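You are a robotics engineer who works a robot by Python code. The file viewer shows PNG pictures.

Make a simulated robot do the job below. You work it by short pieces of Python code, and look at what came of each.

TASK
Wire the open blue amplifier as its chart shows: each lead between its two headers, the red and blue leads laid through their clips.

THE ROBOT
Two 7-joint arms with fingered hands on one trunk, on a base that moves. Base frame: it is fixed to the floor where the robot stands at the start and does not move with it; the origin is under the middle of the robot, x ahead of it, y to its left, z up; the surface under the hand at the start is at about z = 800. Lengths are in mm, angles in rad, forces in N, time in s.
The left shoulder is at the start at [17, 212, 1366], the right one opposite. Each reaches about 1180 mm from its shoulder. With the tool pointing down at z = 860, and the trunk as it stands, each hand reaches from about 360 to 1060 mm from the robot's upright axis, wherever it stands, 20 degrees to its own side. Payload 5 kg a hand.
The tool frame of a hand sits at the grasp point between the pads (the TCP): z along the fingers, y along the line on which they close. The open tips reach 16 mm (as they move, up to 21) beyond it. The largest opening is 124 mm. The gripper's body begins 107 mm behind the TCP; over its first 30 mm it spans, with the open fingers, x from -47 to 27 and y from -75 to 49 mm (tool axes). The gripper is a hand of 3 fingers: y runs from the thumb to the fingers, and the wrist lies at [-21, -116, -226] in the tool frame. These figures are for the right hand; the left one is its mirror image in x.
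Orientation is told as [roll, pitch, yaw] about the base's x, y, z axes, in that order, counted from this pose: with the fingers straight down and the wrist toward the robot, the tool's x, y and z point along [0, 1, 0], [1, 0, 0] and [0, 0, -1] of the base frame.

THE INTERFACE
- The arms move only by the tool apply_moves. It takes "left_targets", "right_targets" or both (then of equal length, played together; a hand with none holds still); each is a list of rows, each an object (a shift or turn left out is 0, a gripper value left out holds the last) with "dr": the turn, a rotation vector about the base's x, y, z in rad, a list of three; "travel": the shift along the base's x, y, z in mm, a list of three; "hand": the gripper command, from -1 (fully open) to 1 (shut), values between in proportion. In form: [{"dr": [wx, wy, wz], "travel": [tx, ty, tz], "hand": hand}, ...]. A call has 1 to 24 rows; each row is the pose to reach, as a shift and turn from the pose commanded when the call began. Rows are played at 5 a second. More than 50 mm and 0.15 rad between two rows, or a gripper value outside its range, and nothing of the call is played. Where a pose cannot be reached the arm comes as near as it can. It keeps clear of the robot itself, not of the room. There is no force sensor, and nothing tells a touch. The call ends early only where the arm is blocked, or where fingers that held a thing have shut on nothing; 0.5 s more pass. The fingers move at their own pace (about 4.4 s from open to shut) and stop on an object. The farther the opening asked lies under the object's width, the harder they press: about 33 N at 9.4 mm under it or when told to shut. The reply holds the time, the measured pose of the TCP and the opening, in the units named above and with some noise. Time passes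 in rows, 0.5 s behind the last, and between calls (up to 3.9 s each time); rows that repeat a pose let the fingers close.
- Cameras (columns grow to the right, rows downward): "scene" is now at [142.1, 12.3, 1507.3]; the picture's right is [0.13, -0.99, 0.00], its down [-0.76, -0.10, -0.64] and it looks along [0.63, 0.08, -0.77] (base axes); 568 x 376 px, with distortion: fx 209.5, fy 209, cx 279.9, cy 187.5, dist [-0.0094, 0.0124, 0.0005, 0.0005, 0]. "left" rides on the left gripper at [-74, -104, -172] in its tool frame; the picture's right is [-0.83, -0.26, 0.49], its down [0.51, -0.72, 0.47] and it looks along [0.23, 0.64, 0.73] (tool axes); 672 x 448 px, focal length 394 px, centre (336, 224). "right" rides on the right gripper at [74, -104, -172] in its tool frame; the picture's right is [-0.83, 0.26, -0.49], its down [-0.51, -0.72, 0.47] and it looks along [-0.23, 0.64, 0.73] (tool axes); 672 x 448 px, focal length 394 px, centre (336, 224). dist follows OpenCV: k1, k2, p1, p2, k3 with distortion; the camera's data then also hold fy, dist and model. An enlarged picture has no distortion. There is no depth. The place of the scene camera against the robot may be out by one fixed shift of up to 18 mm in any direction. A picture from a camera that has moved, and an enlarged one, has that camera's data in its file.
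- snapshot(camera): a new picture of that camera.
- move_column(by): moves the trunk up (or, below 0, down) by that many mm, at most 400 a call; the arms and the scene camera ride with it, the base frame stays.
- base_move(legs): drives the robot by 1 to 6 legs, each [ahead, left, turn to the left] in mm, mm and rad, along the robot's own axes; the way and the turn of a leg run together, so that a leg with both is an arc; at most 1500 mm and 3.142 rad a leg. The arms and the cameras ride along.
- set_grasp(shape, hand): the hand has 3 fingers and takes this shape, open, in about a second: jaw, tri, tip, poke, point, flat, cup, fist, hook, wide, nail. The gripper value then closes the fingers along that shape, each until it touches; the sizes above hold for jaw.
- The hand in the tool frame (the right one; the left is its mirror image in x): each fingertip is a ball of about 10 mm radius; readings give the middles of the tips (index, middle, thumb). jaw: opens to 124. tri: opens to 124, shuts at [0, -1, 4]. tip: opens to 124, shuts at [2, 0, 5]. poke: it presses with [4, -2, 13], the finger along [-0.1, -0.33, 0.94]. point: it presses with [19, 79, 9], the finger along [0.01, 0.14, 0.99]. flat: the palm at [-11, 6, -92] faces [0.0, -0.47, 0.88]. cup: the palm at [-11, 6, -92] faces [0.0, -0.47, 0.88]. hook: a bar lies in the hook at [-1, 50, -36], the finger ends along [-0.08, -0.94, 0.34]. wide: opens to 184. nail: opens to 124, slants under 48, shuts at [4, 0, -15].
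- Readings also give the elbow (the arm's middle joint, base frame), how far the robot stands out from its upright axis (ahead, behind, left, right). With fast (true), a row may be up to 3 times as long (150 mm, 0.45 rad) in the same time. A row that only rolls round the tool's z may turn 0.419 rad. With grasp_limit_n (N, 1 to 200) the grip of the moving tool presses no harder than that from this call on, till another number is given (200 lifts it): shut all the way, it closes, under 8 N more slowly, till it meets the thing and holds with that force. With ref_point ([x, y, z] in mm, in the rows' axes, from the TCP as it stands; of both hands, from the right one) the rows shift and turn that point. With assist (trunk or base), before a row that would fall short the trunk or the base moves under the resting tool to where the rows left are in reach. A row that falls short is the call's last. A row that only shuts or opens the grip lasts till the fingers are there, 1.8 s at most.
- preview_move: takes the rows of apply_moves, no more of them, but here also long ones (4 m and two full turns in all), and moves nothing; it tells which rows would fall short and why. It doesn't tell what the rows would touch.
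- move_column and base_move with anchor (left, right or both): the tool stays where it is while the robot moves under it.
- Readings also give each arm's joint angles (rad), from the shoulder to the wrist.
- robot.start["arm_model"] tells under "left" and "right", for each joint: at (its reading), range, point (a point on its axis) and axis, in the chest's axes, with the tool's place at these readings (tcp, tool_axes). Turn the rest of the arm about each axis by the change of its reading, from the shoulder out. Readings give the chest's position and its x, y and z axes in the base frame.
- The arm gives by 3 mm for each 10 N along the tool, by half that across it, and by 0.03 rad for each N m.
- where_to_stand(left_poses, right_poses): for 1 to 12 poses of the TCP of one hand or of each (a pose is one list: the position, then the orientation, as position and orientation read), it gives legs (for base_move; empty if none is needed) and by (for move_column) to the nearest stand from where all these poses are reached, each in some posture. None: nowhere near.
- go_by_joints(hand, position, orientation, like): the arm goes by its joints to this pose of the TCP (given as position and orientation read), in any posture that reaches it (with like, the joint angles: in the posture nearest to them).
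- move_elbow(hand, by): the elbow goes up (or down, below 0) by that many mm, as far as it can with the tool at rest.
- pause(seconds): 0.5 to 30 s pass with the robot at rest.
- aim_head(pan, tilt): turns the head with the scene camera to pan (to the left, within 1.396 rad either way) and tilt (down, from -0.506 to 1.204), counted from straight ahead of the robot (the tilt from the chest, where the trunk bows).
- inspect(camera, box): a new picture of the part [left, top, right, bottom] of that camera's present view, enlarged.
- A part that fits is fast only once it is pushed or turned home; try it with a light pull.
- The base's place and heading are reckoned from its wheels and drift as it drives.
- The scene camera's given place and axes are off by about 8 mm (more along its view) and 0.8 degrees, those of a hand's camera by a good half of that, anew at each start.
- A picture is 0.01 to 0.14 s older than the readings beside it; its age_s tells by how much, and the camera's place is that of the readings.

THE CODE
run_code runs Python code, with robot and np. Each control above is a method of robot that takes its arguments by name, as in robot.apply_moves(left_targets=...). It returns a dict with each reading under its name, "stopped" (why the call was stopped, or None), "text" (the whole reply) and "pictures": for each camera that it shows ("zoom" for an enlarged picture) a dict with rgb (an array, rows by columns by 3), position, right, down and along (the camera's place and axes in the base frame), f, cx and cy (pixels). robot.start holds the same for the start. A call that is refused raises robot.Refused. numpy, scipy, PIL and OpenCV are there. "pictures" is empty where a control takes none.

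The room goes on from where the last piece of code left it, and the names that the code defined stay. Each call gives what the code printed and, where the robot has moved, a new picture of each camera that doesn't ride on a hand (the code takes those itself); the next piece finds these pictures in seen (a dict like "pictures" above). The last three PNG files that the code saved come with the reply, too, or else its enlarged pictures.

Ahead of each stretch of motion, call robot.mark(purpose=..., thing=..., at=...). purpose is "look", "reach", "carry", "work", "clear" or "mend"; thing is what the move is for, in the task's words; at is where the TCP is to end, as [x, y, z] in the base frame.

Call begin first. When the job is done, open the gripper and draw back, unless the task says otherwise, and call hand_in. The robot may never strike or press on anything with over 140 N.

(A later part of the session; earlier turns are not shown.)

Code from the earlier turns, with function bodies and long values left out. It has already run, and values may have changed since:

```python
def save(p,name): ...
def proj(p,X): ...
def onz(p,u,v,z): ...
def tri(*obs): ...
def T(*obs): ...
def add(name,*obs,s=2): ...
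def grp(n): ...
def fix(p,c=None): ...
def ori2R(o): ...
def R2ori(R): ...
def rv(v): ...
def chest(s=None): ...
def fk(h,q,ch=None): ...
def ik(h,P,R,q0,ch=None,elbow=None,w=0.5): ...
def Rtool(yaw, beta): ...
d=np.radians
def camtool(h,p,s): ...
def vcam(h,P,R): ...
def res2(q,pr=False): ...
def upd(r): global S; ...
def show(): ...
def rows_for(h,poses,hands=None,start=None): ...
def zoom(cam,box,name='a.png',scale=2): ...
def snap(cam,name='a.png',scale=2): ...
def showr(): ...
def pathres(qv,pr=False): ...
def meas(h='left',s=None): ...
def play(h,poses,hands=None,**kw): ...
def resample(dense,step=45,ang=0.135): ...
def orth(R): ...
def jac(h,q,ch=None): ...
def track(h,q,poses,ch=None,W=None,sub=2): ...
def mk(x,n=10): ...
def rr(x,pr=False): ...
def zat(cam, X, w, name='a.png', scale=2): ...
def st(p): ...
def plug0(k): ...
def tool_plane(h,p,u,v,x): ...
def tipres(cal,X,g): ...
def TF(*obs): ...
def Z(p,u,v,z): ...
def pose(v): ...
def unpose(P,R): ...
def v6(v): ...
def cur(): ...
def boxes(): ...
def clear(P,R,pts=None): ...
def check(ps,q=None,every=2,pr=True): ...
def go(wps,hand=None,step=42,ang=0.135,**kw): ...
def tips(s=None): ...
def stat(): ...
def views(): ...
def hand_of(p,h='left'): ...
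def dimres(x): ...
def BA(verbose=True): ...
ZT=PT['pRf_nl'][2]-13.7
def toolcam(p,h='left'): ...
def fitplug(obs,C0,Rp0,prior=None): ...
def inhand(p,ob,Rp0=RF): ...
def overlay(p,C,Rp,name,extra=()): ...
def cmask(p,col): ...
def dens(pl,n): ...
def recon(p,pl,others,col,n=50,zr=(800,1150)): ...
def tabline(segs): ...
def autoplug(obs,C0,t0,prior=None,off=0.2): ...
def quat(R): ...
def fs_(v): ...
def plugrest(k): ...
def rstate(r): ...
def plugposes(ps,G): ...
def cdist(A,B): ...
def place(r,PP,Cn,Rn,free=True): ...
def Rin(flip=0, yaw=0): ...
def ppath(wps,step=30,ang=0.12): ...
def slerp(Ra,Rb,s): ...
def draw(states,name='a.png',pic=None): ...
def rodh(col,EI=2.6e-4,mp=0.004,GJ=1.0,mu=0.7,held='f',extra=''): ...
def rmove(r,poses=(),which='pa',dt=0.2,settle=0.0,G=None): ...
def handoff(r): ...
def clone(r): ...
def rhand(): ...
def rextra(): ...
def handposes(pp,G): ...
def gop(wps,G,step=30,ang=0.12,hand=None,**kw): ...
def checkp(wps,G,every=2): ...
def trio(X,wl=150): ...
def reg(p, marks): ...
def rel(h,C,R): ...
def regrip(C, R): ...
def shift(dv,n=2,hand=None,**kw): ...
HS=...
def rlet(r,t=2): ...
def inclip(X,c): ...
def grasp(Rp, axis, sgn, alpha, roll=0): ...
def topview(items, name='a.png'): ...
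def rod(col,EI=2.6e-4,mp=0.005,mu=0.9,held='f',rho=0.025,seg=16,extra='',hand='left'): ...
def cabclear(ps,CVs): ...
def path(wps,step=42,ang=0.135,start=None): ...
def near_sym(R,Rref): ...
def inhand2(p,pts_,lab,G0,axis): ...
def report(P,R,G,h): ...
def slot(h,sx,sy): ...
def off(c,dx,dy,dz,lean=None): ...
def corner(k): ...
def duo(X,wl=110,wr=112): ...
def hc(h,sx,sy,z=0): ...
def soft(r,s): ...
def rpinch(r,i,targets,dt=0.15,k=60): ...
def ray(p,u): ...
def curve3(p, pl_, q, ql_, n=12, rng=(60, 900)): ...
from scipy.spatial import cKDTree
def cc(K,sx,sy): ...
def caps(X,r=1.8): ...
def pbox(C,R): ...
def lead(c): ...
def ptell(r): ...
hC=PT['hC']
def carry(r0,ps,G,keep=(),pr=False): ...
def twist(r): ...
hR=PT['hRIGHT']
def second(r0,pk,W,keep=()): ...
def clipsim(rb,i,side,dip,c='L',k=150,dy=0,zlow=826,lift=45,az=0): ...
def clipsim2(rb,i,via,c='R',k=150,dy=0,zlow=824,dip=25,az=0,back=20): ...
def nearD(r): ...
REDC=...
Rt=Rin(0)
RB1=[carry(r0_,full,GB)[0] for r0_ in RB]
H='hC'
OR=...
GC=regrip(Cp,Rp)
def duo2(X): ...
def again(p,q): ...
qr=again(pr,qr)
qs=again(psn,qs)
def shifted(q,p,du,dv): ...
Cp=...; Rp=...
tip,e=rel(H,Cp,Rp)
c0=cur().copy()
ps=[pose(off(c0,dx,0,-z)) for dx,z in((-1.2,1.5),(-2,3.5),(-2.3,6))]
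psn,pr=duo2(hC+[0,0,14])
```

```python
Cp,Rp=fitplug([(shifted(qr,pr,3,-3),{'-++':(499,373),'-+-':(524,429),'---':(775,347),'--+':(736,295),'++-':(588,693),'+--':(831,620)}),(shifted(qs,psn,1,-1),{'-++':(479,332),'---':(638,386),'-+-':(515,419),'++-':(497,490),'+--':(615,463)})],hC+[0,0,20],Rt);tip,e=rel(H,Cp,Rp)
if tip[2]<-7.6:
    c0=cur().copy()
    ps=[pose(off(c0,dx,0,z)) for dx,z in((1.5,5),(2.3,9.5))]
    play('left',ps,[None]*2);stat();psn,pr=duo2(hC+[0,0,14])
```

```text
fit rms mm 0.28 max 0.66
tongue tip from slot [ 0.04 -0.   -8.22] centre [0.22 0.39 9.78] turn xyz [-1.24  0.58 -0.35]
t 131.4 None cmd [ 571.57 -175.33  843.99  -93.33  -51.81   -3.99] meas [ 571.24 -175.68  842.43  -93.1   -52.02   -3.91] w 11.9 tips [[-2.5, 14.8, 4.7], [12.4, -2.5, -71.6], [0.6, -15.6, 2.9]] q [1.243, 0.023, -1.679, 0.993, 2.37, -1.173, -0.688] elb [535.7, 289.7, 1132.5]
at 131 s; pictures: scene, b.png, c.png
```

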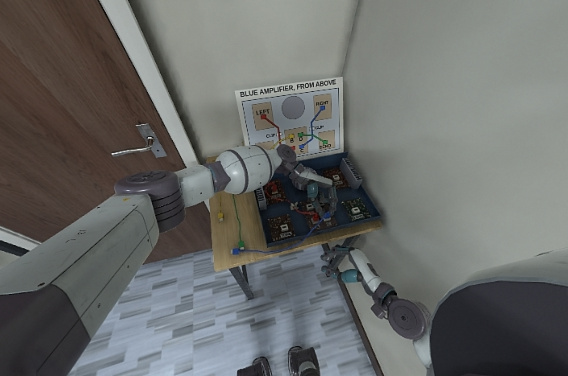

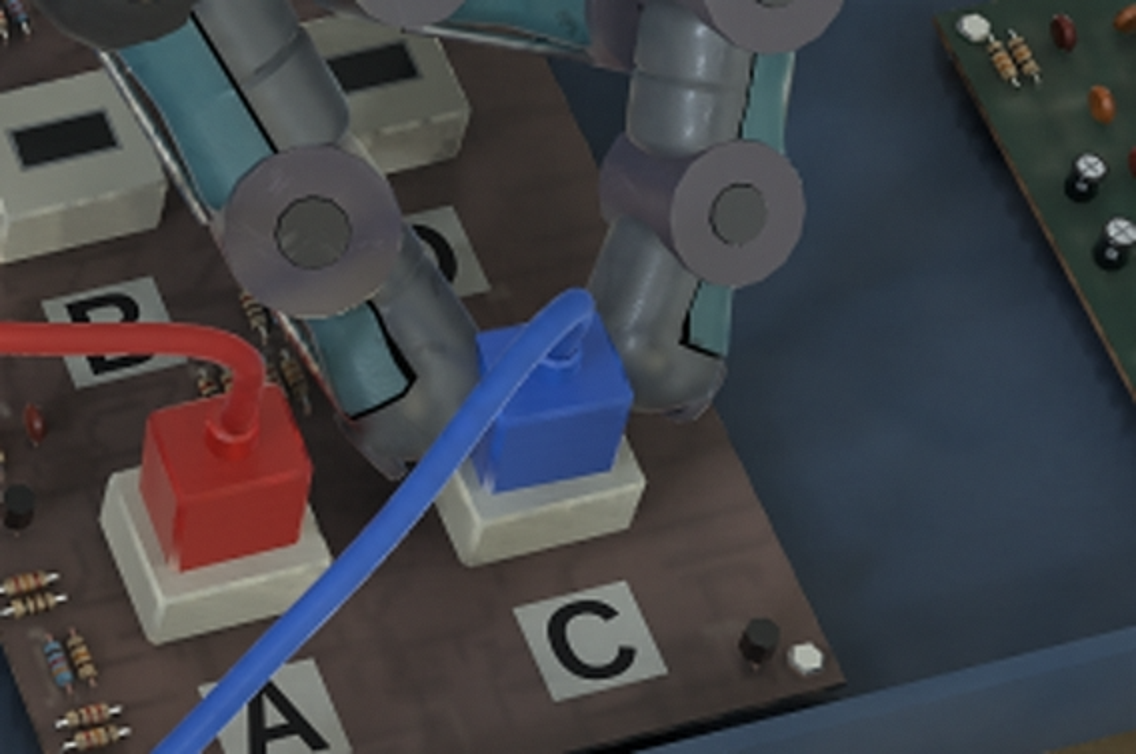

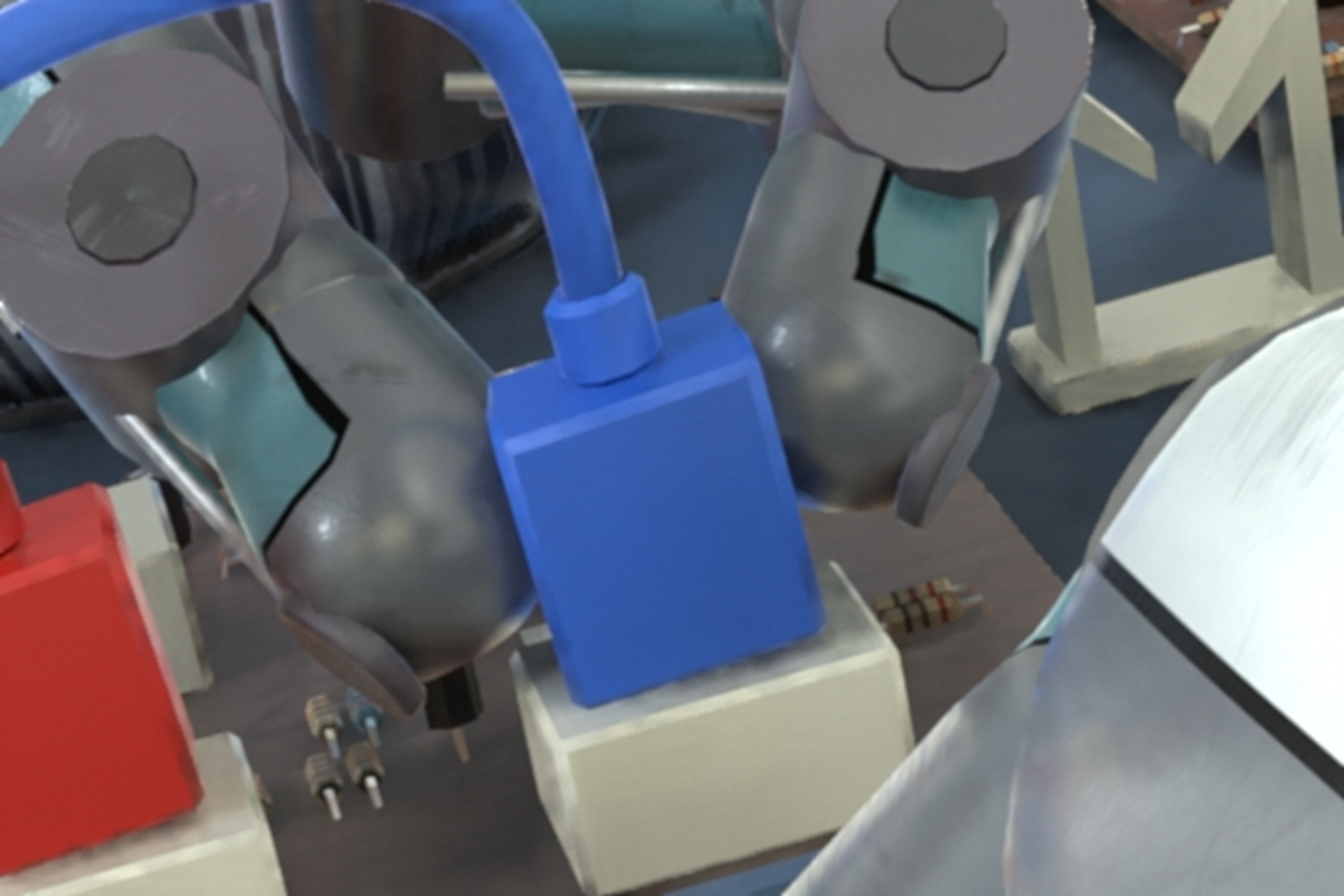

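```python
c1=off(cur(),0,-0.8,-3.2)
robot.mark(purpose='clear',thing='blue lead plug',at=list(pose(off(c1,35,0,35))[0]))
play('left',[pose(c1)]*2,[None,0.6]);stat()
views()
ps_=zoom('scene',[215,195,345,282],'a.png');psn=zat('scene',np.array([525,160,806.]),40,'b.png');pr=zoom('right',[0,40,420,320],'c.png')
```

```text
t 133.0 None cmd [ 571.59 -176.13  840.79  -93.33  -51.81   -3.99] meas [ 571.24 -177.38  843.23  -93.1   -52.02   -3.91] w 27.1 tips [[-2.4, 21.6, 5.4], [13.9, -4.1, -60.3], [-0.1, -23.8, 2.6]] q [1.239, 0.017, -1.677, 0.983, 2.37, -1.176, -0.691] elb [538.9, 280.9, 1130.2]
at 133 s; pictures: scene, a.png, b.png, c.png
```

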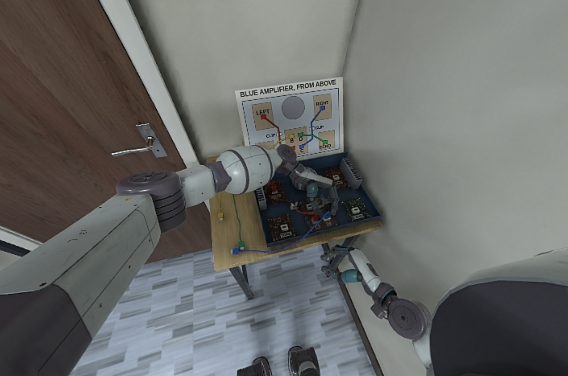

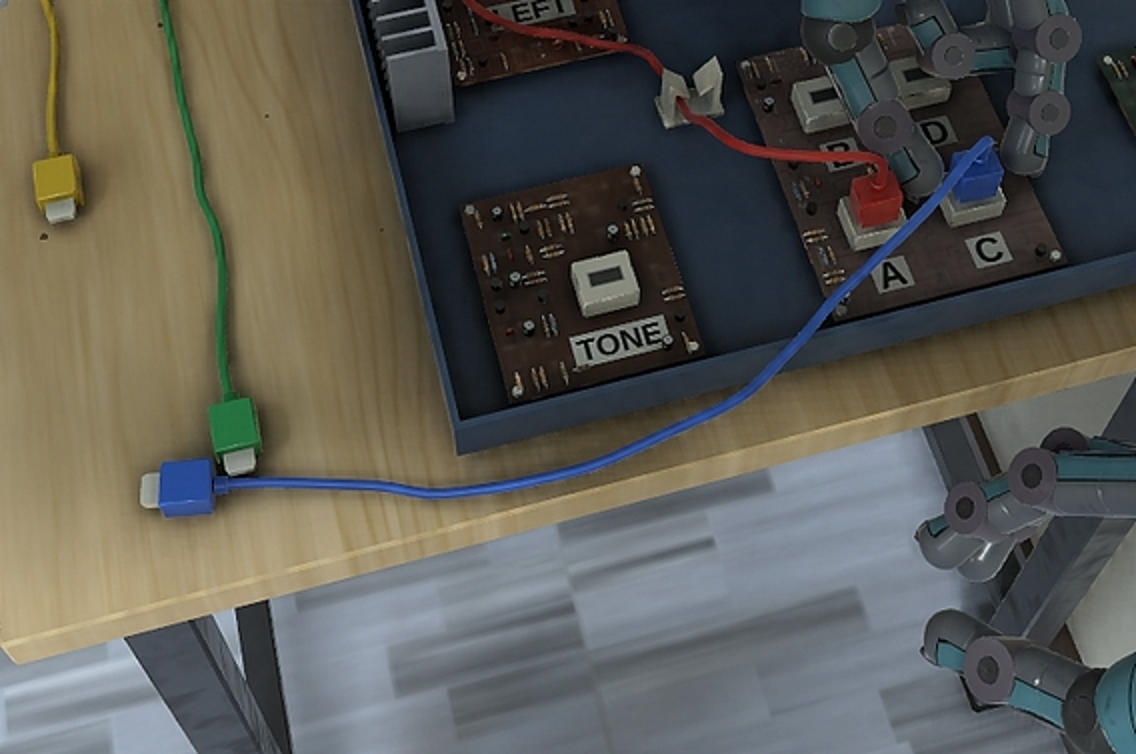

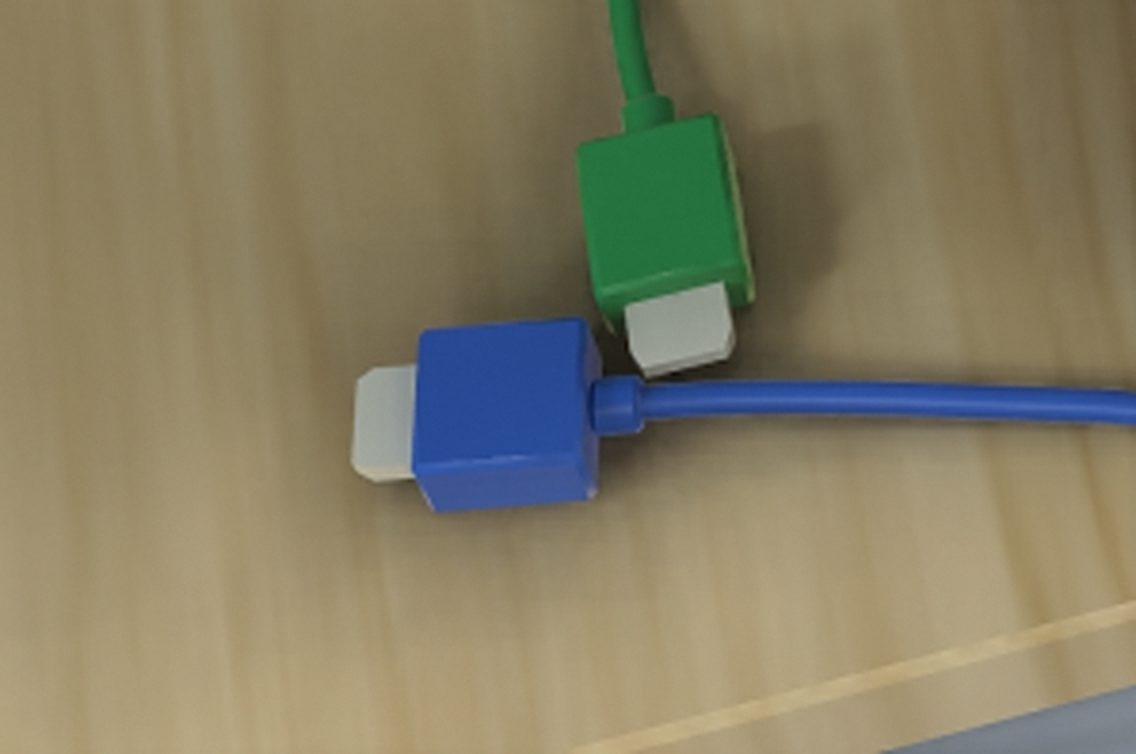

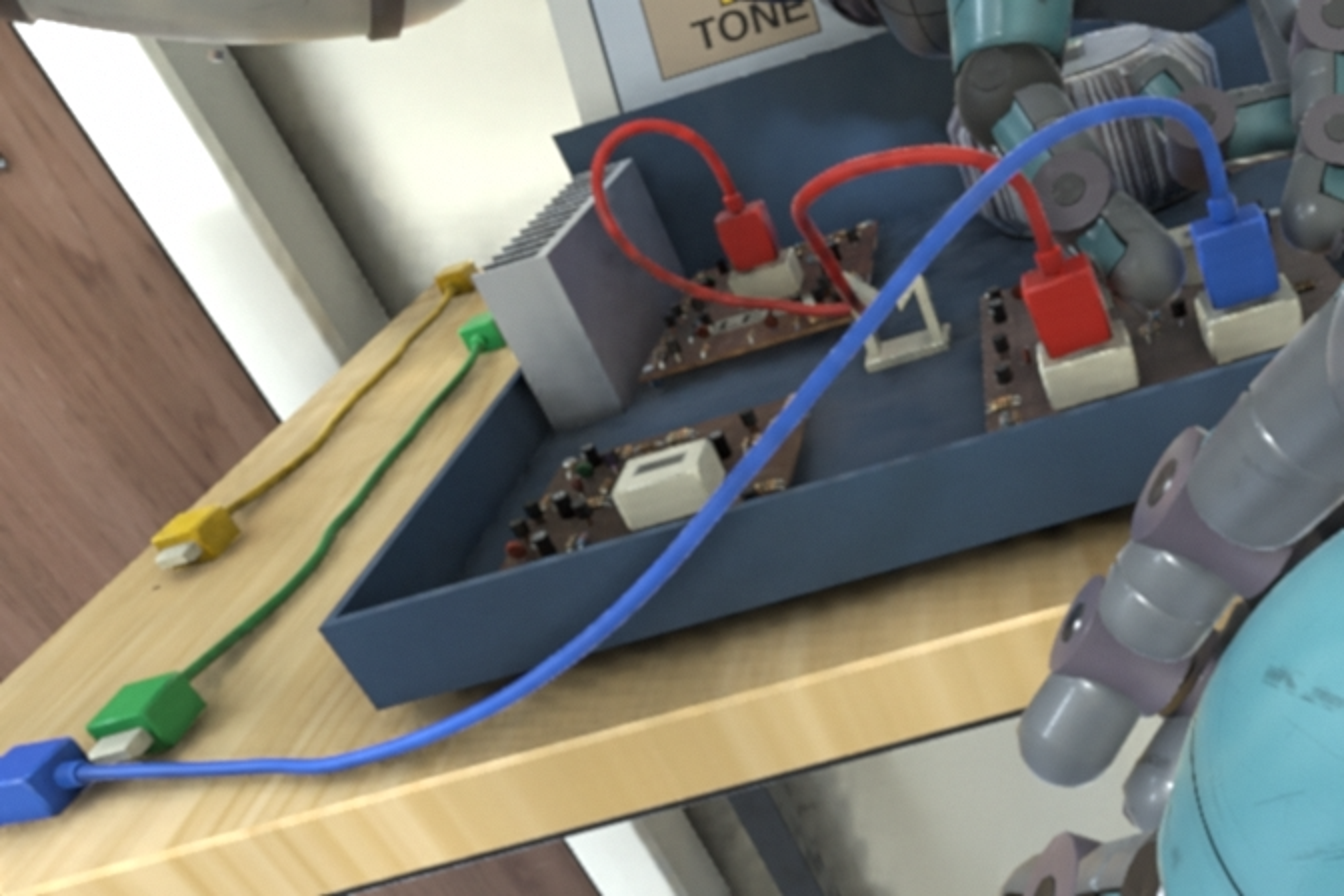

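```python
qs=fix(psn);qr=reg(pr,[('hTONE',(659,461))])
Cn,Rn=fitplug([(qs,{'+-+':(421,331),'--+':(584,319),'-++':(581,455),'+++':(414,468),'++-':(437,512),'-+-':(597,497)}),(qr,{'--+':(70,738),'-+-':(62,812)})],np.array([520,168,806.]),rv([0,0,d(80)]),lambda C,R:[(C[2]-ZT-7)/1,R[2,0]/.03,R[2,1]/.02])
print(Cn,np.degrees(np.arctan2(Rn[1,0],Rn[0,0])))
Cg,Rg=fitplug([(qs,{'--+':(578,147),'-++':(716,114),'+++':(736,262),'+-+':(596,293),'++-':(754,301)})],*plugrest('Gn'),lambda C,R:[(C[2]-Cn[2])/.2,R[2,0]/.03,R[2,1]/.02]);print(Cg,np.degrees(np.arctan2(Rg[1,0],Rg[0,0])))
qs2=reg(ps_,[('hTONE',(605,275))])
CVB=curve3(qs2,[(232,484),(300,482),(370,485),(420,493),(470,491),(530,480),(590,466),(650,442),(700,420),(740,398),(780,362),(830,305),(880,255),(930,205),(965,163)],qr,[(85,772),(160,770),(240,766),(310,766),(380,752),(450,727),(520,688),(590,638),(650,580),(720,503),(800,408),(870,322),(930,245),(990,180),(1050,135),(1110,112),(1160,107)],20)
print(CVB.round(1))
HYP={}
for j in(0,2):
  for ro in(0,180,-180):
    r=clone(RB1[j]);X,C,Rq=rstate(r);i=r['m'].body('mb').mocapid[0];r['d'].mocap_pos[i]=C/1000;r['d'].mocap_quat[i]=quat(Rq);r['d'].eq_active[0]=1
    r0_=np.degrees(np.arctan2(Rq[2,1],Rq[2,2]))
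    rmove(r,[(C+[0,-10,30],Rq)]+[(Cn+[0,0,30],Rn@rv([d(a),0,0])) for a in np.linspace(r0_,ro,10)],1)
    rpinch(r,11,[(np.array([520,-30,880.]),np.array([0,1,0.])),(np.array([498,-30,830.]),np.array([-.2,.9,-.4]))],dt=.5);rlet(r,.2);rmove(r,[(Cn,Rn@rv([d(ro),0,0]))],1,settle=2)
    X=dens(rstate(r)[0],400);dd,ix=cKDTree(X).query(CVB[:,:3]);print(j,ro,twist(r),dd.mean().round(1),(X[ix]-CVB[:,:3])[::2,0].round(1),(X[ix]-CVB[:,:3])[::2,2].round(1));HYP[j,ro]=r
draw([rstate(HYP[0,ro]) for ro in(0,180,-180)],'a.png',ps_);draw([rstate(HYP[2,ro]) for ro in(0,180,-180)],'b.png',ps_)
```

```text
right reg [-0.15  0.67  0.02 -0.8  -0.18 -0.28] res [-0.13  0.56]
fit rms mm 0.62 max 2.07
[522.6  166.43 804.28] 83.22697384266345
fit rms mm 0.13 max 0.25
[541.76 145.51 804.27] -179.59945727798453
scene reg [ 0.2   0.01 -0.01 -0.02  0.52 -0.1 ] res [0.26 0.01]
[[ 518.9  148.7  805.3    2.1]
 [ 516.5  131.4  803.1    0.4]
 [ 512.8  114.1  802.     0.6]
 [ 508.1   96.9  801.3    0.3]
 [ 500.3   80.2  803.     0.4]
 [ 496.7   62.8  802.4    0.7]
 [ 493.9   45.3  804.6    0.2]
 [ 492.5   27.7  807.9    0.8]
 [ 490.6   10.4  813.4    0.1]
 [ 490.9   -6.5  819.3    1. ]
 [ 491.1  -23.   827.3    0.3]
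 [ 491.4  -39.1  836.3    0.9]
 [ 493.7  -54.4  845.4    0.8]
 [ 499.7  -68.7  853.4    0.4]
 [ 507.4  -82.2  860.9    0.8]
 [ 514.5  -95.8  869.     1. ]
 [ 520.7 -109.7  877.4    0.4]
 [ 527.3 -124.   884.5    0.7]
 [ 536.1 -139.3  888.4    0.9]
 [ 549.4 -156.5  886.1    0.7]]
0 0 56 39.9 [ 1.3  8.2 27.7 38.  55.2 52.4 45.7 31.8 20.7 14.4] [-0.6  8.4 16.9 25.9 32.3 31.3 26.1 23.3 23.6 29.7]
0 180 -50 62.4 [ 2.1 11.3 29.4 40.5 65.8 82.4 90.6 90.8 69.9 40.3] [-0.6  7.8 14.2 17.  25.2 19.   7.  22.5 32.   7.9]
0 -180 198 31.1 [ 2.1 11.9 30.2 52.8 53.1 42.6 33.4 17.3  4.8 -1.3] [-0.5  9.9 18.1 30.5 26.  15.4  7.8  6.8  7.8 12.4]
2 0 45 11.6 [ 1.2  1.   4.5  8.4 11.9 14.7 16.3 12.9 10.4  8.7] [-0.8  0.6 -1.8 -1.2 -1.4  0.5  0.9  3.9  8.5 15.2]
2 180 -80 52.4 [ 1.9  8.5 23.8 39.1 49.  58.  62.8 62.5 52.6 37.5] [-0.7  7.6 15.4 28.  32.  33.7 28.2 43.  38.  16.2]
2 -180 209 10.0 [ 1.9  3.2 10.5  9.9  8.8  7.   6.3  0.5 -1.  -0.4] [-0.8  2.9  2.3  6.1  6.6  7.2  4.6  8.5 11.5 13.5]
at 133 s; pictures: a.png, b.png
```

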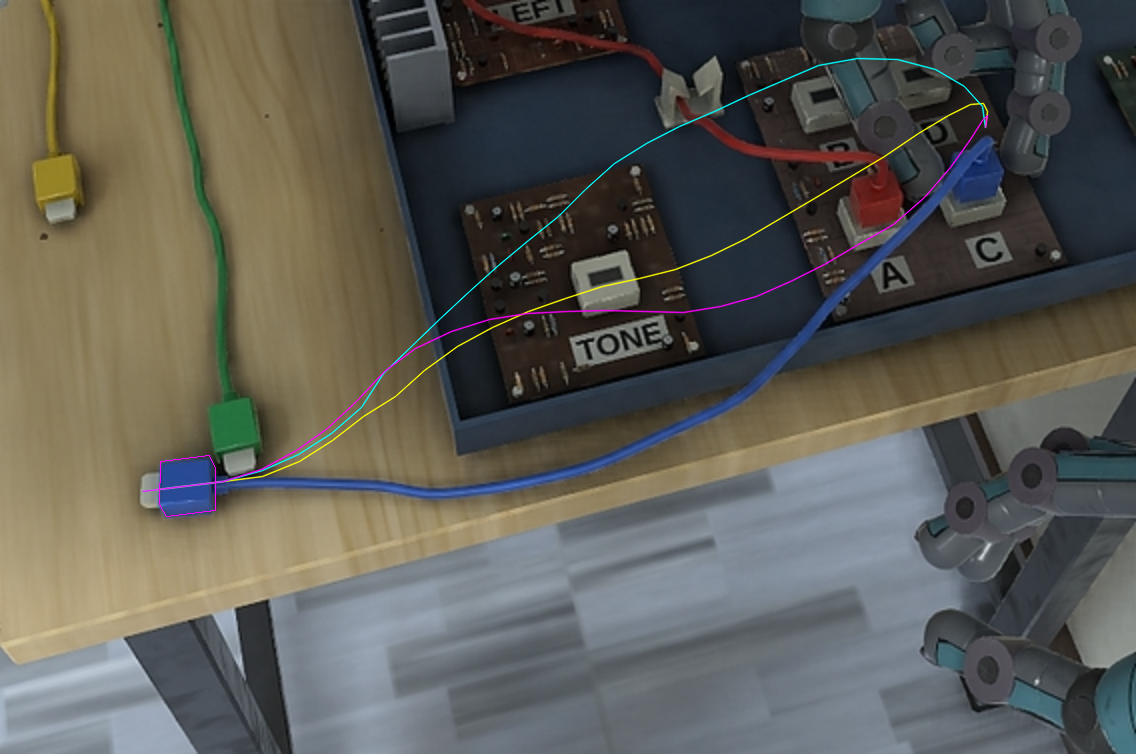

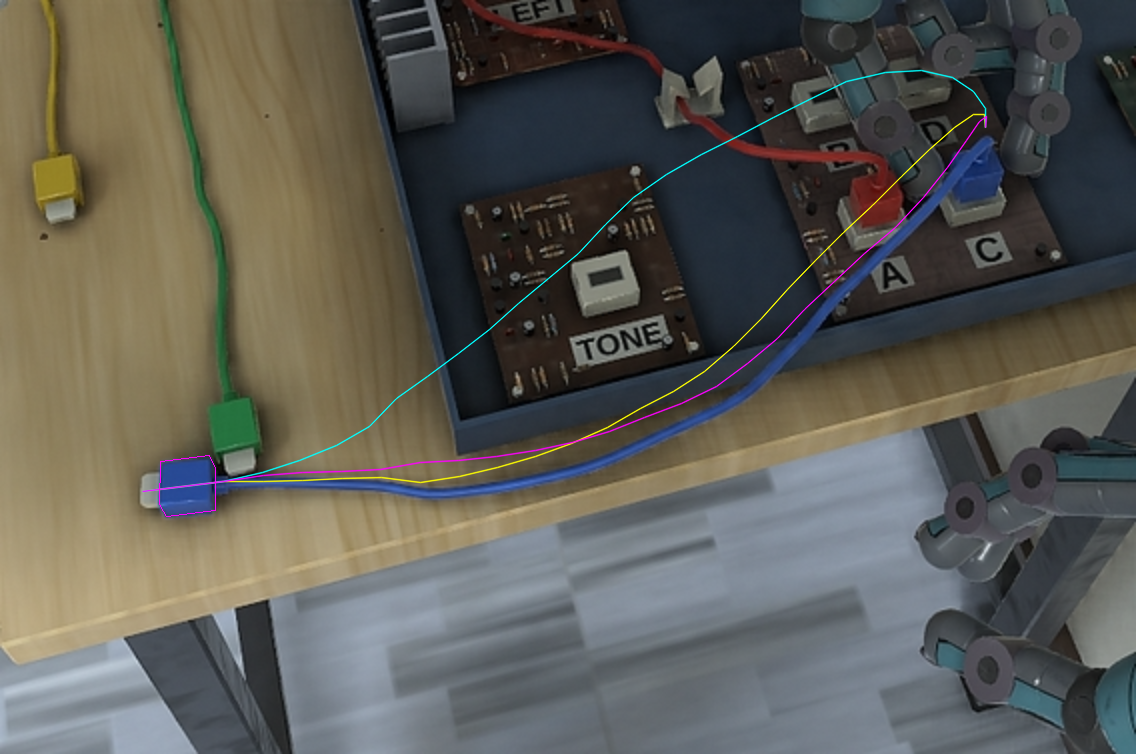

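```python
Cn[2]=ZT+7;HY=[]
for j in range(4):
    r=clone(RB1[j]);rmove(r,[(hC+[0,0,10],Rin(0))],0);X,C,Rq=rstate(r);i=r['m'].body('mb').mocapid[0];r['d'].mocap_pos[i]=C/1000;r['d'].mocap_quat[i]=quat(Rq);r['d'].eq_active[0]=1
    r0_=np.degrees(np.arctan2(Rq[2,1],Rq[2,2]))
    rmove(r,[(C+[0,-10,30],Rq)]+[(Cn+[0,0,30],Rn@rv([d(a),0,0])) for a in np.linspace(r0_,0,10)],1)
    rpinch(r,11,[(np.array([520,-30,890.]),np.array([0,1,0.])),(np.array([490,-35,835.]),np.array([-.2,.9,-.4]))],dt=.5);r['d'].xfrc_applied[:]=0;rmove(r,[(Cn,Rn)],1,settle=2)
    X=dens(rstate(r)[0],400);dd,ix=cKDTree(X).query(CVB[:,:3]);print(j,twist(r),dd.mean().round(1));HY.append(r)
pk2=[Cn[0]-.3,Cn[1]-2,811,-187,-50,0]
W2=[[Cn[0]-5,Cn[1]-10,860,-180,-45,0],[490,40,960,-140,-25,0],[470,-130,1020,-100,0,0],[540,-270,1010,-88,25,0],[680,-295,930,-88.3,40,0],[hR[0]-5,hR[1],870,-88.3,40,0],[hR[0]-5,hR[1],841.5,-88.3,40,0]]
RB3=[];ii=[]
for r in HY:
    r2,its=second(r,pk2,W2,(8,14,19));RB3.append(r2);ii.append(its);print(ptell(r2),rstate(r2)[0][3::3].round().tolist())
topview(ii[0]);topview(ii[2],'b.png')
```

```text
0 63 40.5
1 30 24.2
2 38 5.5
3 21 33.4
free plug [ 740. -284.  839.] head -10 pitch -89 roll 167 tw -118 [[597.0, -184.0, 883.0], [641.0, -192.0, 869.0], [680.0, -192.0, 844.0], [722.0, -194.0, 822.0], [766.0, -202.0, 831.0], [790.0, -225.0, 863.0], [774.0, -258.0, 887.0], [743.0, -284.0, 869.0]]
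free plug [ 740. -284.  839.] head -10 pitch -89 roll 167 tw -118 [[597.0, -184.0, 883.0], [641.0, -192.0, 869.0], [680.0, -192.0, 844.0], [722.0, -194.0, 822.0], [766.0, -202.0, 831.0], [790.0, -225.0, 863.0], [774.0, -258.0, 887.0], [743.0, -284.0, 869.0]]
free plug [ 740. -284.  839.] head -10 pitch -89 roll 167 tw -193 [[592.0, -177.0, 891.0], [638.0, -174.0, 897.0], [684.0, -168.0, 890.0], [730.0, -170.0, 880.0], [771.0, -188.0, 892.0], [786.0, -228.0, 908.0], [766.0, -267.0, 904.0], [742.0, -285.0, 869.0]]
free plug [ 740. -284.  839.] head -10 pitch -89 roll 167 tw -103 [[598.0, -186.0, 881.0], [641.0, -195.0, 863.0], [679.0, -198.0, 836.0], [720.0, -202.0, 814.0], [765.0, -209.0, 821.0], [791.0, -229.0, 853.0], [776.0, -258.0, 883.0], [744.0, -283.0, 869.0]]
at 133 s; pictures: a.png, b.png
```

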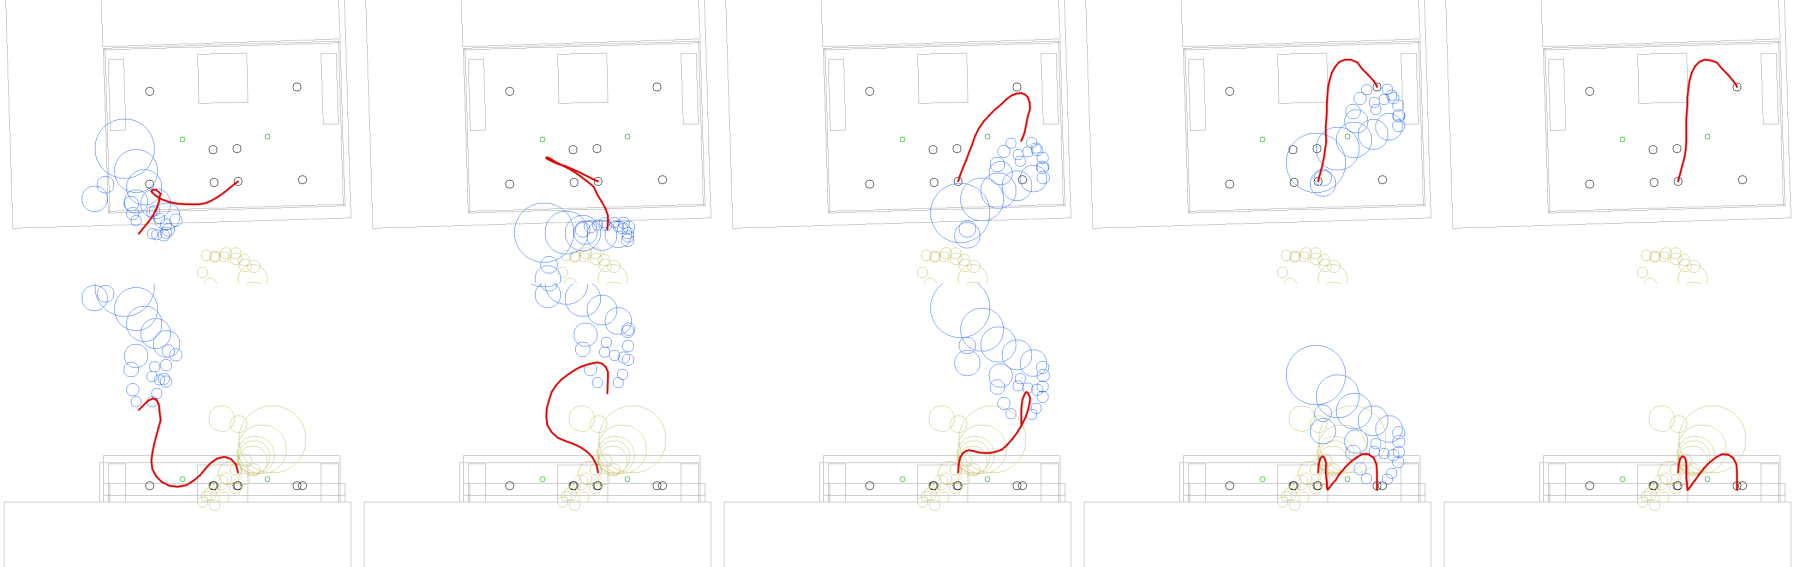

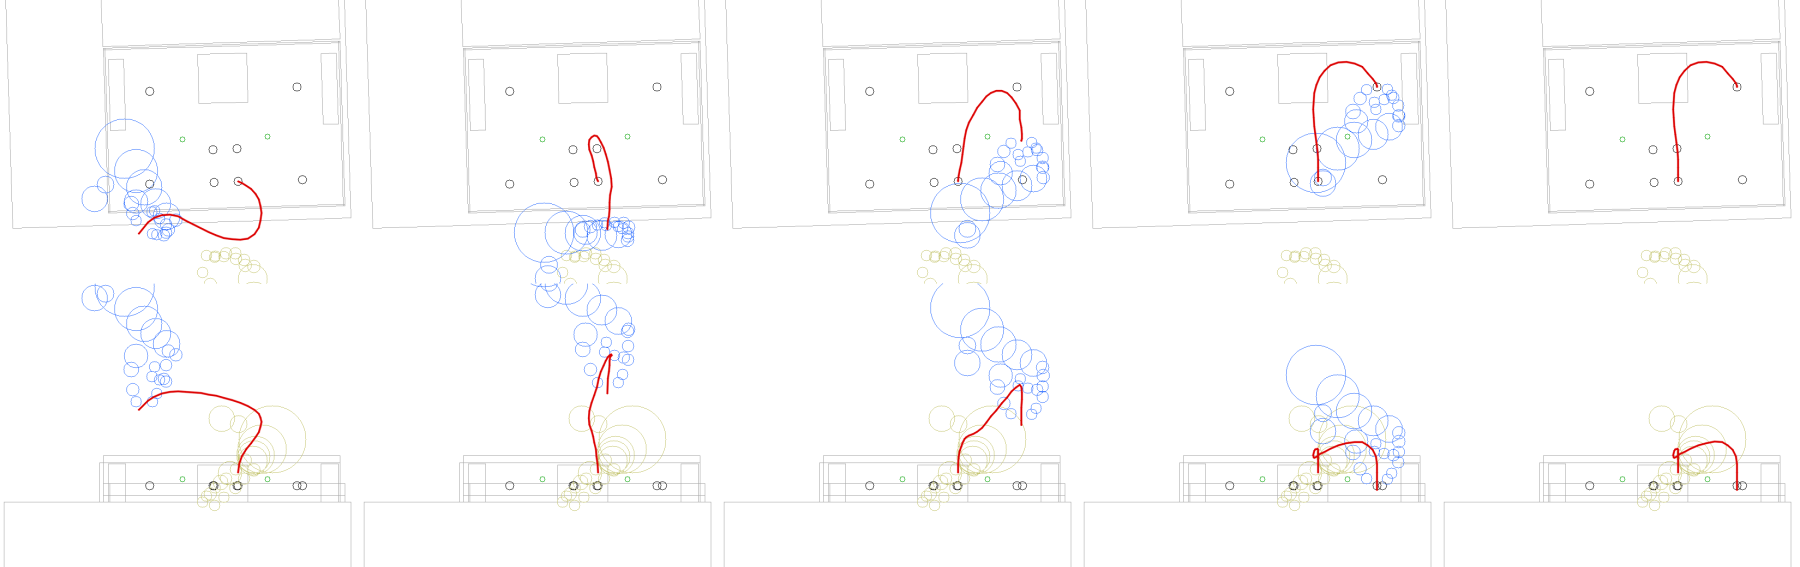

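```python
def rclear(ps):
    X,rr=rhand();return [int((np.linalg.norm((P+HS[:,:3]@R.T)[:,None]-X[None],axis=2)-HS[:,3:]-rr[None]).min()) for P,R in ps]
c0=cur().copy();CVB3=np.vstack([CVB[:,:3],[560,-172,878],[567,-177,855]])
Pk,Rk=pose(pk2);hov=np.array(pk2);hov[:3]+=[0,0,32]
W=[off(c0,22,-3,24),[625,-150,935,-100,-50,-3],[600,20,950,-145,-50,0],[535,150,880,-183,-50,0],hov]
ps=path(W);q=check(ps);print(cabclear(ps,[REDC,CVB3]));q=check(path([pk2],start=hov),q)
W2=[[Cn[0]-3,Cn[1]-10,860,-180,-45,0],[505,40,960,-140,-25,0],[505,-125,1020,-100,0,0],[570,-255,1005,-88,25,0],[685,-285,925,-88.3,40,0],[hR[0]-5,hR[1],870,-88.3,40,0],[hR[0]-5,hR[1],841.5,-88.3,40,0]]
ps2=path(W2,start=pk2);check(ps2,q);print(rclear(ps2));print(cabclear(ps2,[REDC]))
RB3=[];ii=[]
for r in HY:
    r2,its=second(r,pk2,W2,(8,14,19));RB3.append(r2);ii.append(its);print(ptell(r2),rstate(r2)[0][3::3].round().tolist())
```

```text
1 [ 616 -168  909  -96  -51   -4] [ 1.33  0.01 -1.65  0.95  2.39 -1.29 -0.68] [ 560  278 1172] err 0.0 [(39, 'chart', 18), (68, 'trafo', 10)]
3 [ 623 -117  942 -108  -50   -2] [ 1.4  -0.01 -1.67  0.91  2.38 -1.52 -0.78] [ 571  270 1201] err 0.0 [(34, 'chart', 18), (94, 'trafo', 11)]
5 [ 616  -62  947 -123  -50   -1] [ 1.43 -0.02 -1.71  0.91  2.34 -1.72 -0.92] [ 575  265 1213] err 0.0 [(38, 'chart', 18), (104, 'sinkL', 5)]
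7 [ 606   -7  950 -137  -50    0] [ 1.46 -0.   -1.77  0.99  2.28 -1.86 -1.06] [ 580  274 1223] err 0.0 [(56, 'chart', 18), (83, 'sinkL', 5)]
9 [ 592   47  947 -153  -50    0] [ 1.48  0.04 -1.83  1.14  2.18 -1.94 -1.19] [ 583  295 1232] err 0.0 [(82, 'sinkL', 5), (89, 'chart', 18)]
11 [ 567   99  925 -168  -50    0] [ 1.49  0.09 -1.9   1.33  2.06 -1.97 -1.31] [ 583  319 1232] err 0.0 [(83, 'sinkL', 6), (87, 'wallL', 0)]
13 [535 150 880 177 -50   0] [ 1.46  0.13 -2.    1.5   1.89 -1.96 -1.41] [ 578  340 1219] err 0.0 [(67, 'wallF', 12), (67, 'wallL', 12)]
14 [522 164 843 173 -50   0] [ 1.43  0.13 -2.05  1.51  1.81 -1.93 -1.45] [ 572  340 1201] err 0.0 [(33, 'table', 5), (50, 'wallF', 9)]
[(26, 5), (53, 0), (71, 5), (68, 5), (63, 0), (58, 0), (62, 0), (75, 0), (83, 12), (93, 12), (104, 13), (111, 14), (92, 0), (62, 0), (32, 0)]
0 [522 164 811 173 -50   0] [ 1.39  0.11 -2.07  1.45  1.78 -1.91 -1.49] [ 565  330 1182] err 0.0 [(1, 'table', 5), (22, 'wallL', 8)]
1 [ 517  147  879 -175  -42    0] [ 1.46  0.22 -1.93  1.58  1.92 -1.84 -1.38] [ 573  384 1218] err 0.0 [(70, 'table', 5), (71, 'wallF', 12)]
3 [ 511  110  918 -161  -35    0] [ 1.47  0.29 -1.81  1.63  2.02 -1.72 -1.24] [ 571  414 1230] err 0.0 [(86, 'wallF', 0), (86, 'wallL', 0)]
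5 [ 506   65  946 -147  -29    0] [ 1.47  0.34 -1.72  1.69  2.06 -1.55 -1.09] [ 567  436 1236] err 0.0 [(103, 'wallL', 5), (104, 'wallF', 5)]
7 [ 505   19  971 -134  -22    0] [ 1.48  0.38 -1.66  1.78  2.03 -1.34 -0.92] [ 563  456 1243] err 0.0 [(128, 'wallF', 5), (130, 'wallL', 5)]
9 [ 505  -29  995 -120  -15    0] [ 1.51  0.4  -1.63  1.88  1.91 -1.12 -0.69] [ 563  466 1256] err 0.0 [(152, 'wallF', 5), (167, 'wallL', 5)]
11 [ 505  -83 1015 -107   -7    0] [ 1.57  0.38 -1.66  1.98  1.66 -0.91 -0.33] [ 573  454 1281] err 0.0 [(171, 'wallF', 5), (193, 'floor', 5)]
13 [ 509 -151 1019  -97    4    0] [ 1.61  0.26 -1.71  2.04  1.21 -0.84  0.15] [ 590  399 1299] err 0.0 [(176, 'wallF', 5), (197, 'roomR', 13)]
15 [ 542 -226 1012  -90   18    0] [ 1.59  0.09 -1.73  1.96  0.83 -0.97  0.41] [ 596  318 1288] err 0.0 [(123, 'roomR', 13), (170, 'wallF', 0)]
17 [ 605 -270  987  -88   32    0] [ 1.57 -0.02 -1.79  1.81  0.56 -1.    0.44] [ 592  268 1274] err 0.0 [(76, 'roomR', 4), (132, 'sinkR', 0)]
19 [ 670 -284  938  -88   40    0] [ 1.51 -0.05 -1.86  1.65  0.39 -0.91  0.41] [ 584  252 1246] err 0.0 [(60, 'roomR', 13), (64, 'sinkR', 0)]
21 [ 732 -285  882  -88   40    0] [ 1.46 -0.07 -1.89  1.44  0.37 -0.75  0.37] [ 576  244 1222] err 0.0 [(20, 'sinkR', 0), (56, 'trafo', 6)]
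22 [ 736 -285  841  -88   40    0] [ 1.4  -0.08 -1.91  1.37  0.31 -0.7   0.38] [ 565  238 1195] err 0.0 [(-3, 'sinkR', 2), (20, 'floor', 0)]
[198, 210, 214, 214, 209, 206, 197, 191, 183, 176, 170, 163, 155, 149, 155, 166, 186, 181, 153, 136, 133, 137, 120]
[(76, 18), (108, 18), (130, 18), (152, 15), (149, 11), (142, 12), (137, 12), (135, 0), (129, 0), (126, 0), (128, 0), (130, 5), (132, 5), (133, 5), (137, 5), (146, 5), (157, 5), (160, 5), (158, 6), (145, 19), (113, 19), (84, 19), (54, 19)]
free plug [ 740. -284.  839.] head -10 pitch -89 roll 167 tw -118 [[597.0, -184.0, 883.0], [641.0, -192.0, 869.0], [680.0, -192.0, 844.0], [722.0, -194.0, 822.0], [766.0, -202.0, 831.0], [790.0, -225.0, 863.0], [774.0, -258.0, 887.0], [743.0, -284.0, 869.0]]
free plug [ 740. -284.  839.] head -10 pitch -89 roll 167 tw -118 [[597.0, -184.0, 883.0], [641.0, -192.0, 869.0], [680.0, -192.0, 844.0], [722.0, -194.0, 822.0], [766.0, -202.0, 831.0], [790.0, -225.0, 863.0], [774.0, -258.0, 887.0], [743.0, -284.0, 869.0]]
free plug [ 740. -284.  839.] head -10 pitch -89 roll 167 tw -193 [[592.0, -177.0, 891.0], [638.0, -174.0, 897.0], [684.0, -168.0, 890.0], [730.0, -170.0, 880.0], [771.0, -188.0, 892.0], [786.0, -228.0, 908.0], [766.0, -267.0, 904.0], [742.0, -285.0, 869.0]]
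free plug [ 740. -284.  839.] head -10 pitch -89 roll 167 tw -100 [[598.0, -186.0, 881.0], [640.0, -196.0, 864.0], [679.0, -199.0, 837.0], [719.0, -204.0, 814.0], [765.0, -211.0, 821.0], [791.0, -230.0, 853.0], [776.0, -258.0, 883.0], [744.0, -283.0, 869.0]]
at 133 s; pictures: none, as the robot has not moved
```

```python
P,R=meas('left')
psn=zat('scene',P+R@[0,25,-30],44,'a.png');pr=zat('right',P+R@[0,25,-35],150,'b.png')
ps3=zat('scene',hR+[0,-25,20],56,'c.png')
for k in range(5): print(k,HS[k],2*proj(fix(psn),P+R@HS[k,:3]),2*proj(fix(pr),P+R@HS[k,:3]))
```

```text
0 [-1. 19.  4. 10.] [573.9  612.33] [727.38 793.19]
1 [ -2.  27. -11.  10.] [607.71 500.88] [764.87 627.51]
2 [ -4.  38. -39.  11.] [645.79 298.24] [791.85 339.93]
3 [ -6.  38. -65.  11.] [615.22 124.06] [711.78 117.86]
4 [ -8.  38. -92.  12.] [583.07 -58.03] [ 632.17 -102.45]
at 133 s; pictures: a.png, b.png, c.png
```

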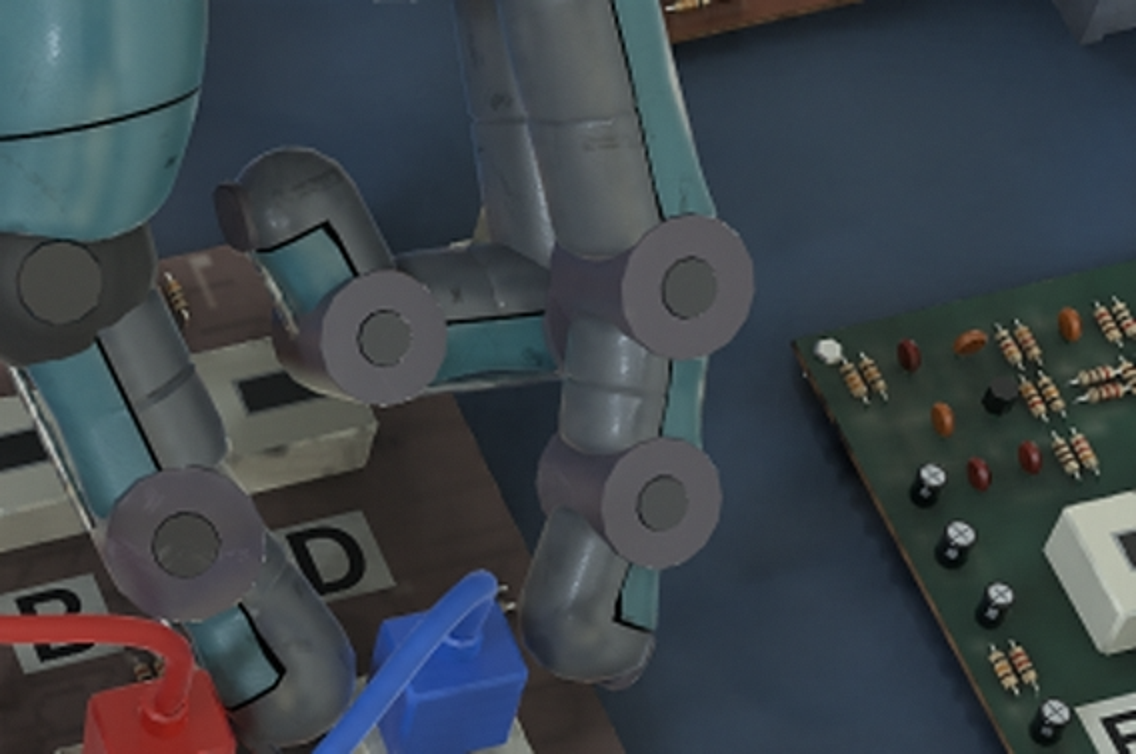

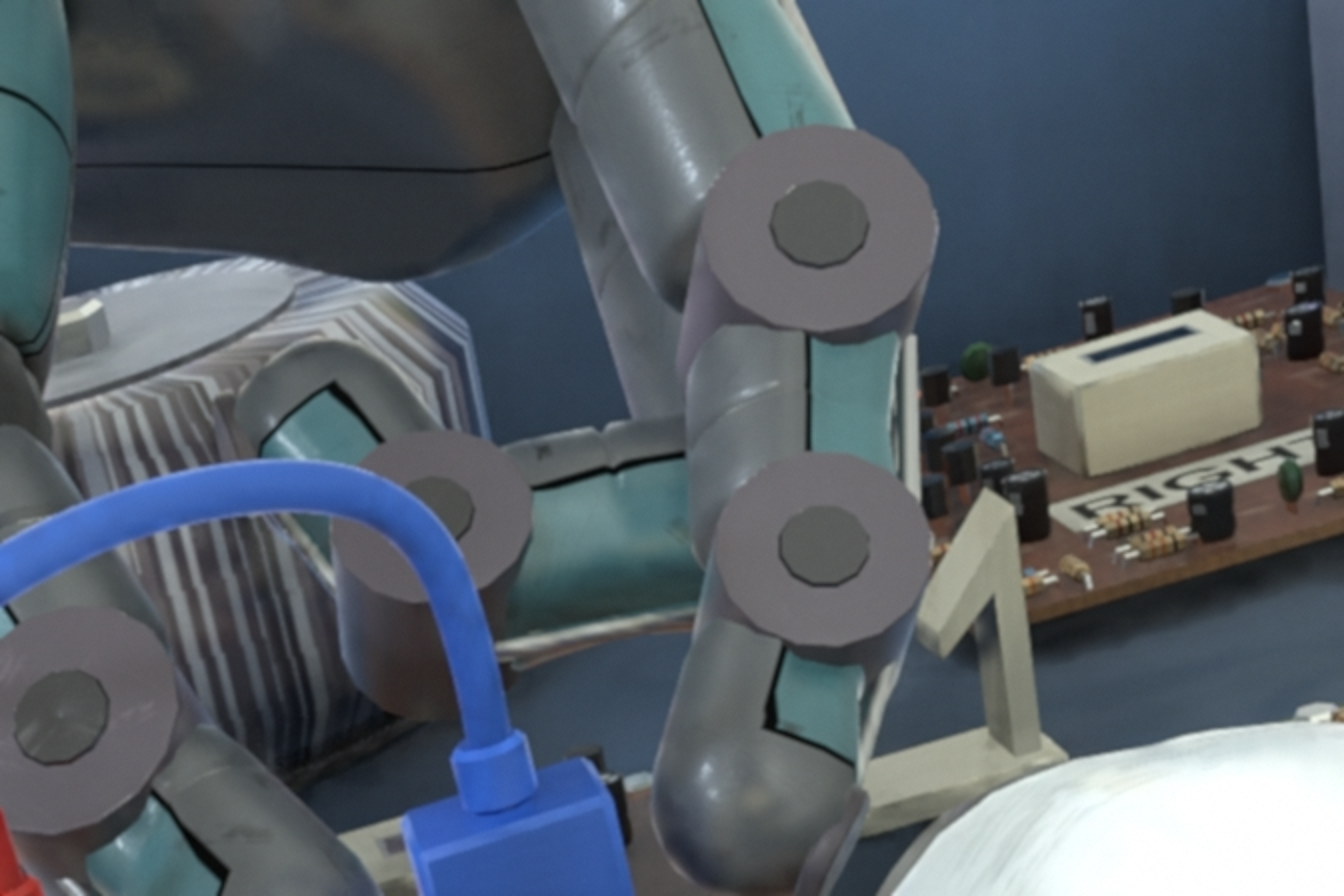

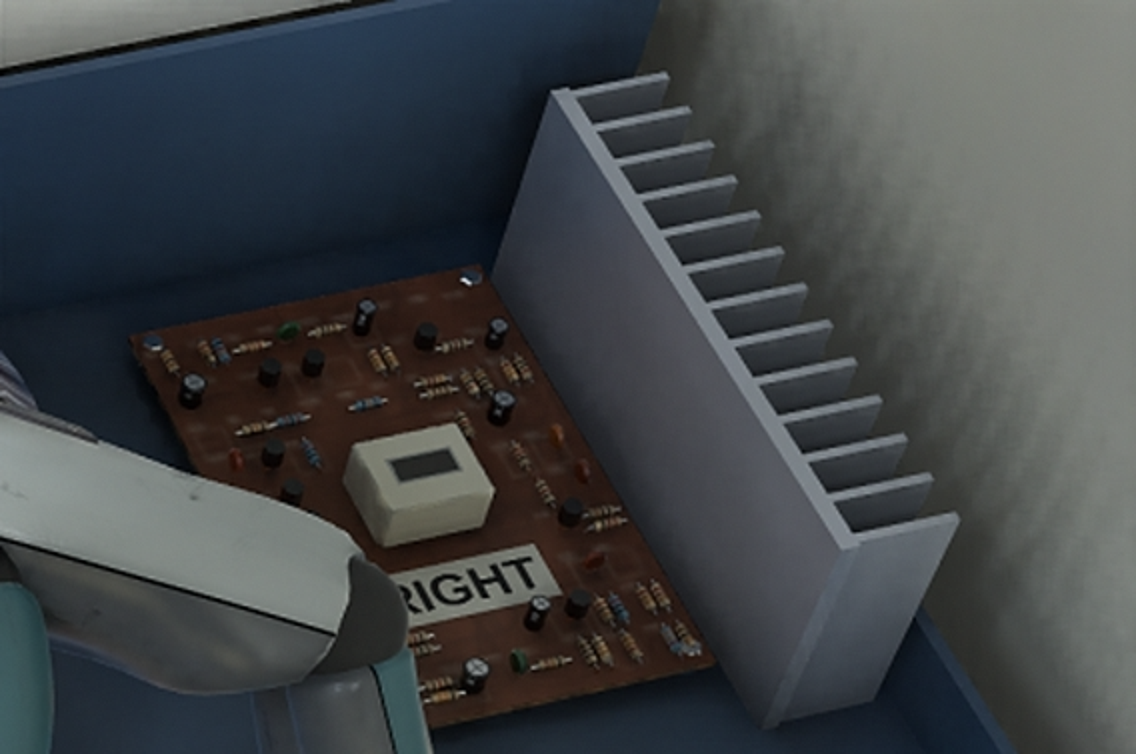

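```python
pk2=[Cn[0]-.3,Cn[1]-1.5,809,-183,-50,0];hov=np.array(pk2);hov[:3]+=[0,4,27]
W=[off(c0,22,-3,24),[620,-150,935,-100,-49,-3],[595,20,950,-143,-48,0],[535,150,880,-179,-50,0],hov]
ps=path(W);q=check(ps,every=3)
robot.mark(purpose='reach',thing='blue lead plug',at=list(pose(pk2)[0]))
go(W);views()
pl,psn,pr=trio(Cn+[0,0,12],170)
```

```text
2 [ 620 -146  936 -101  -49   -3] [ 1.38  0.02 -1.65  0.98  2.38 -1.37 -0.71] [ 570  284 1194] err 0.0 [(46, 'chart', 18), (91, 'trafo', 11)]
5 [ 610  -61  947 -122  -48   -1] [ 1.44  0.01 -1.71  0.98  2.33 -1.67 -0.91] [ 577  281 1215] err 0.0 [(48, 'chart', 18), (105, 'sinkL', 5)]
8 [ 594   23  950 -144  -48    0] [ 1.48  0.05 -1.79  1.12  2.23 -1.86 -1.11] [ 583  302 1231] err 0.0 [(80, 'chart', 18), (85, 'sinkL', 5)]
11 [ 562  103  922 -166  -49    0] [ 1.48  0.11 -1.9   1.35  2.07 -1.95 -1.29] [ 583  329 1231] err 0.0 [(85, 'wallL', 0), (86, 'sinkL', 6)]
14 [522 169 836 177 -50   0] [ 1.42  0.14 -2.04  1.48  1.84 -1.91 -1.44] [ 570  347 1197] err 0.0 [(26, 'table', 5), (47, 'wallL', 8)]
t 136.6 None cmd [522.3  168.93 836.   177.   -50.     0.  ] meas [522.81 167.89 837.09 177.23 -50.19   0.09] w 27.2 tips [[-2.4, 21.6, 5.4], [13.4, -4.0, -56.8], [-0.1, -23.8, 2.6]] q [1.468, 0.112, -2.114, 1.48, 1.894, -1.857, -1.454] elb [578.3, 334.0, 1216.5]
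at 137 s; pictures: scene, a.png, b.png, c.png
```

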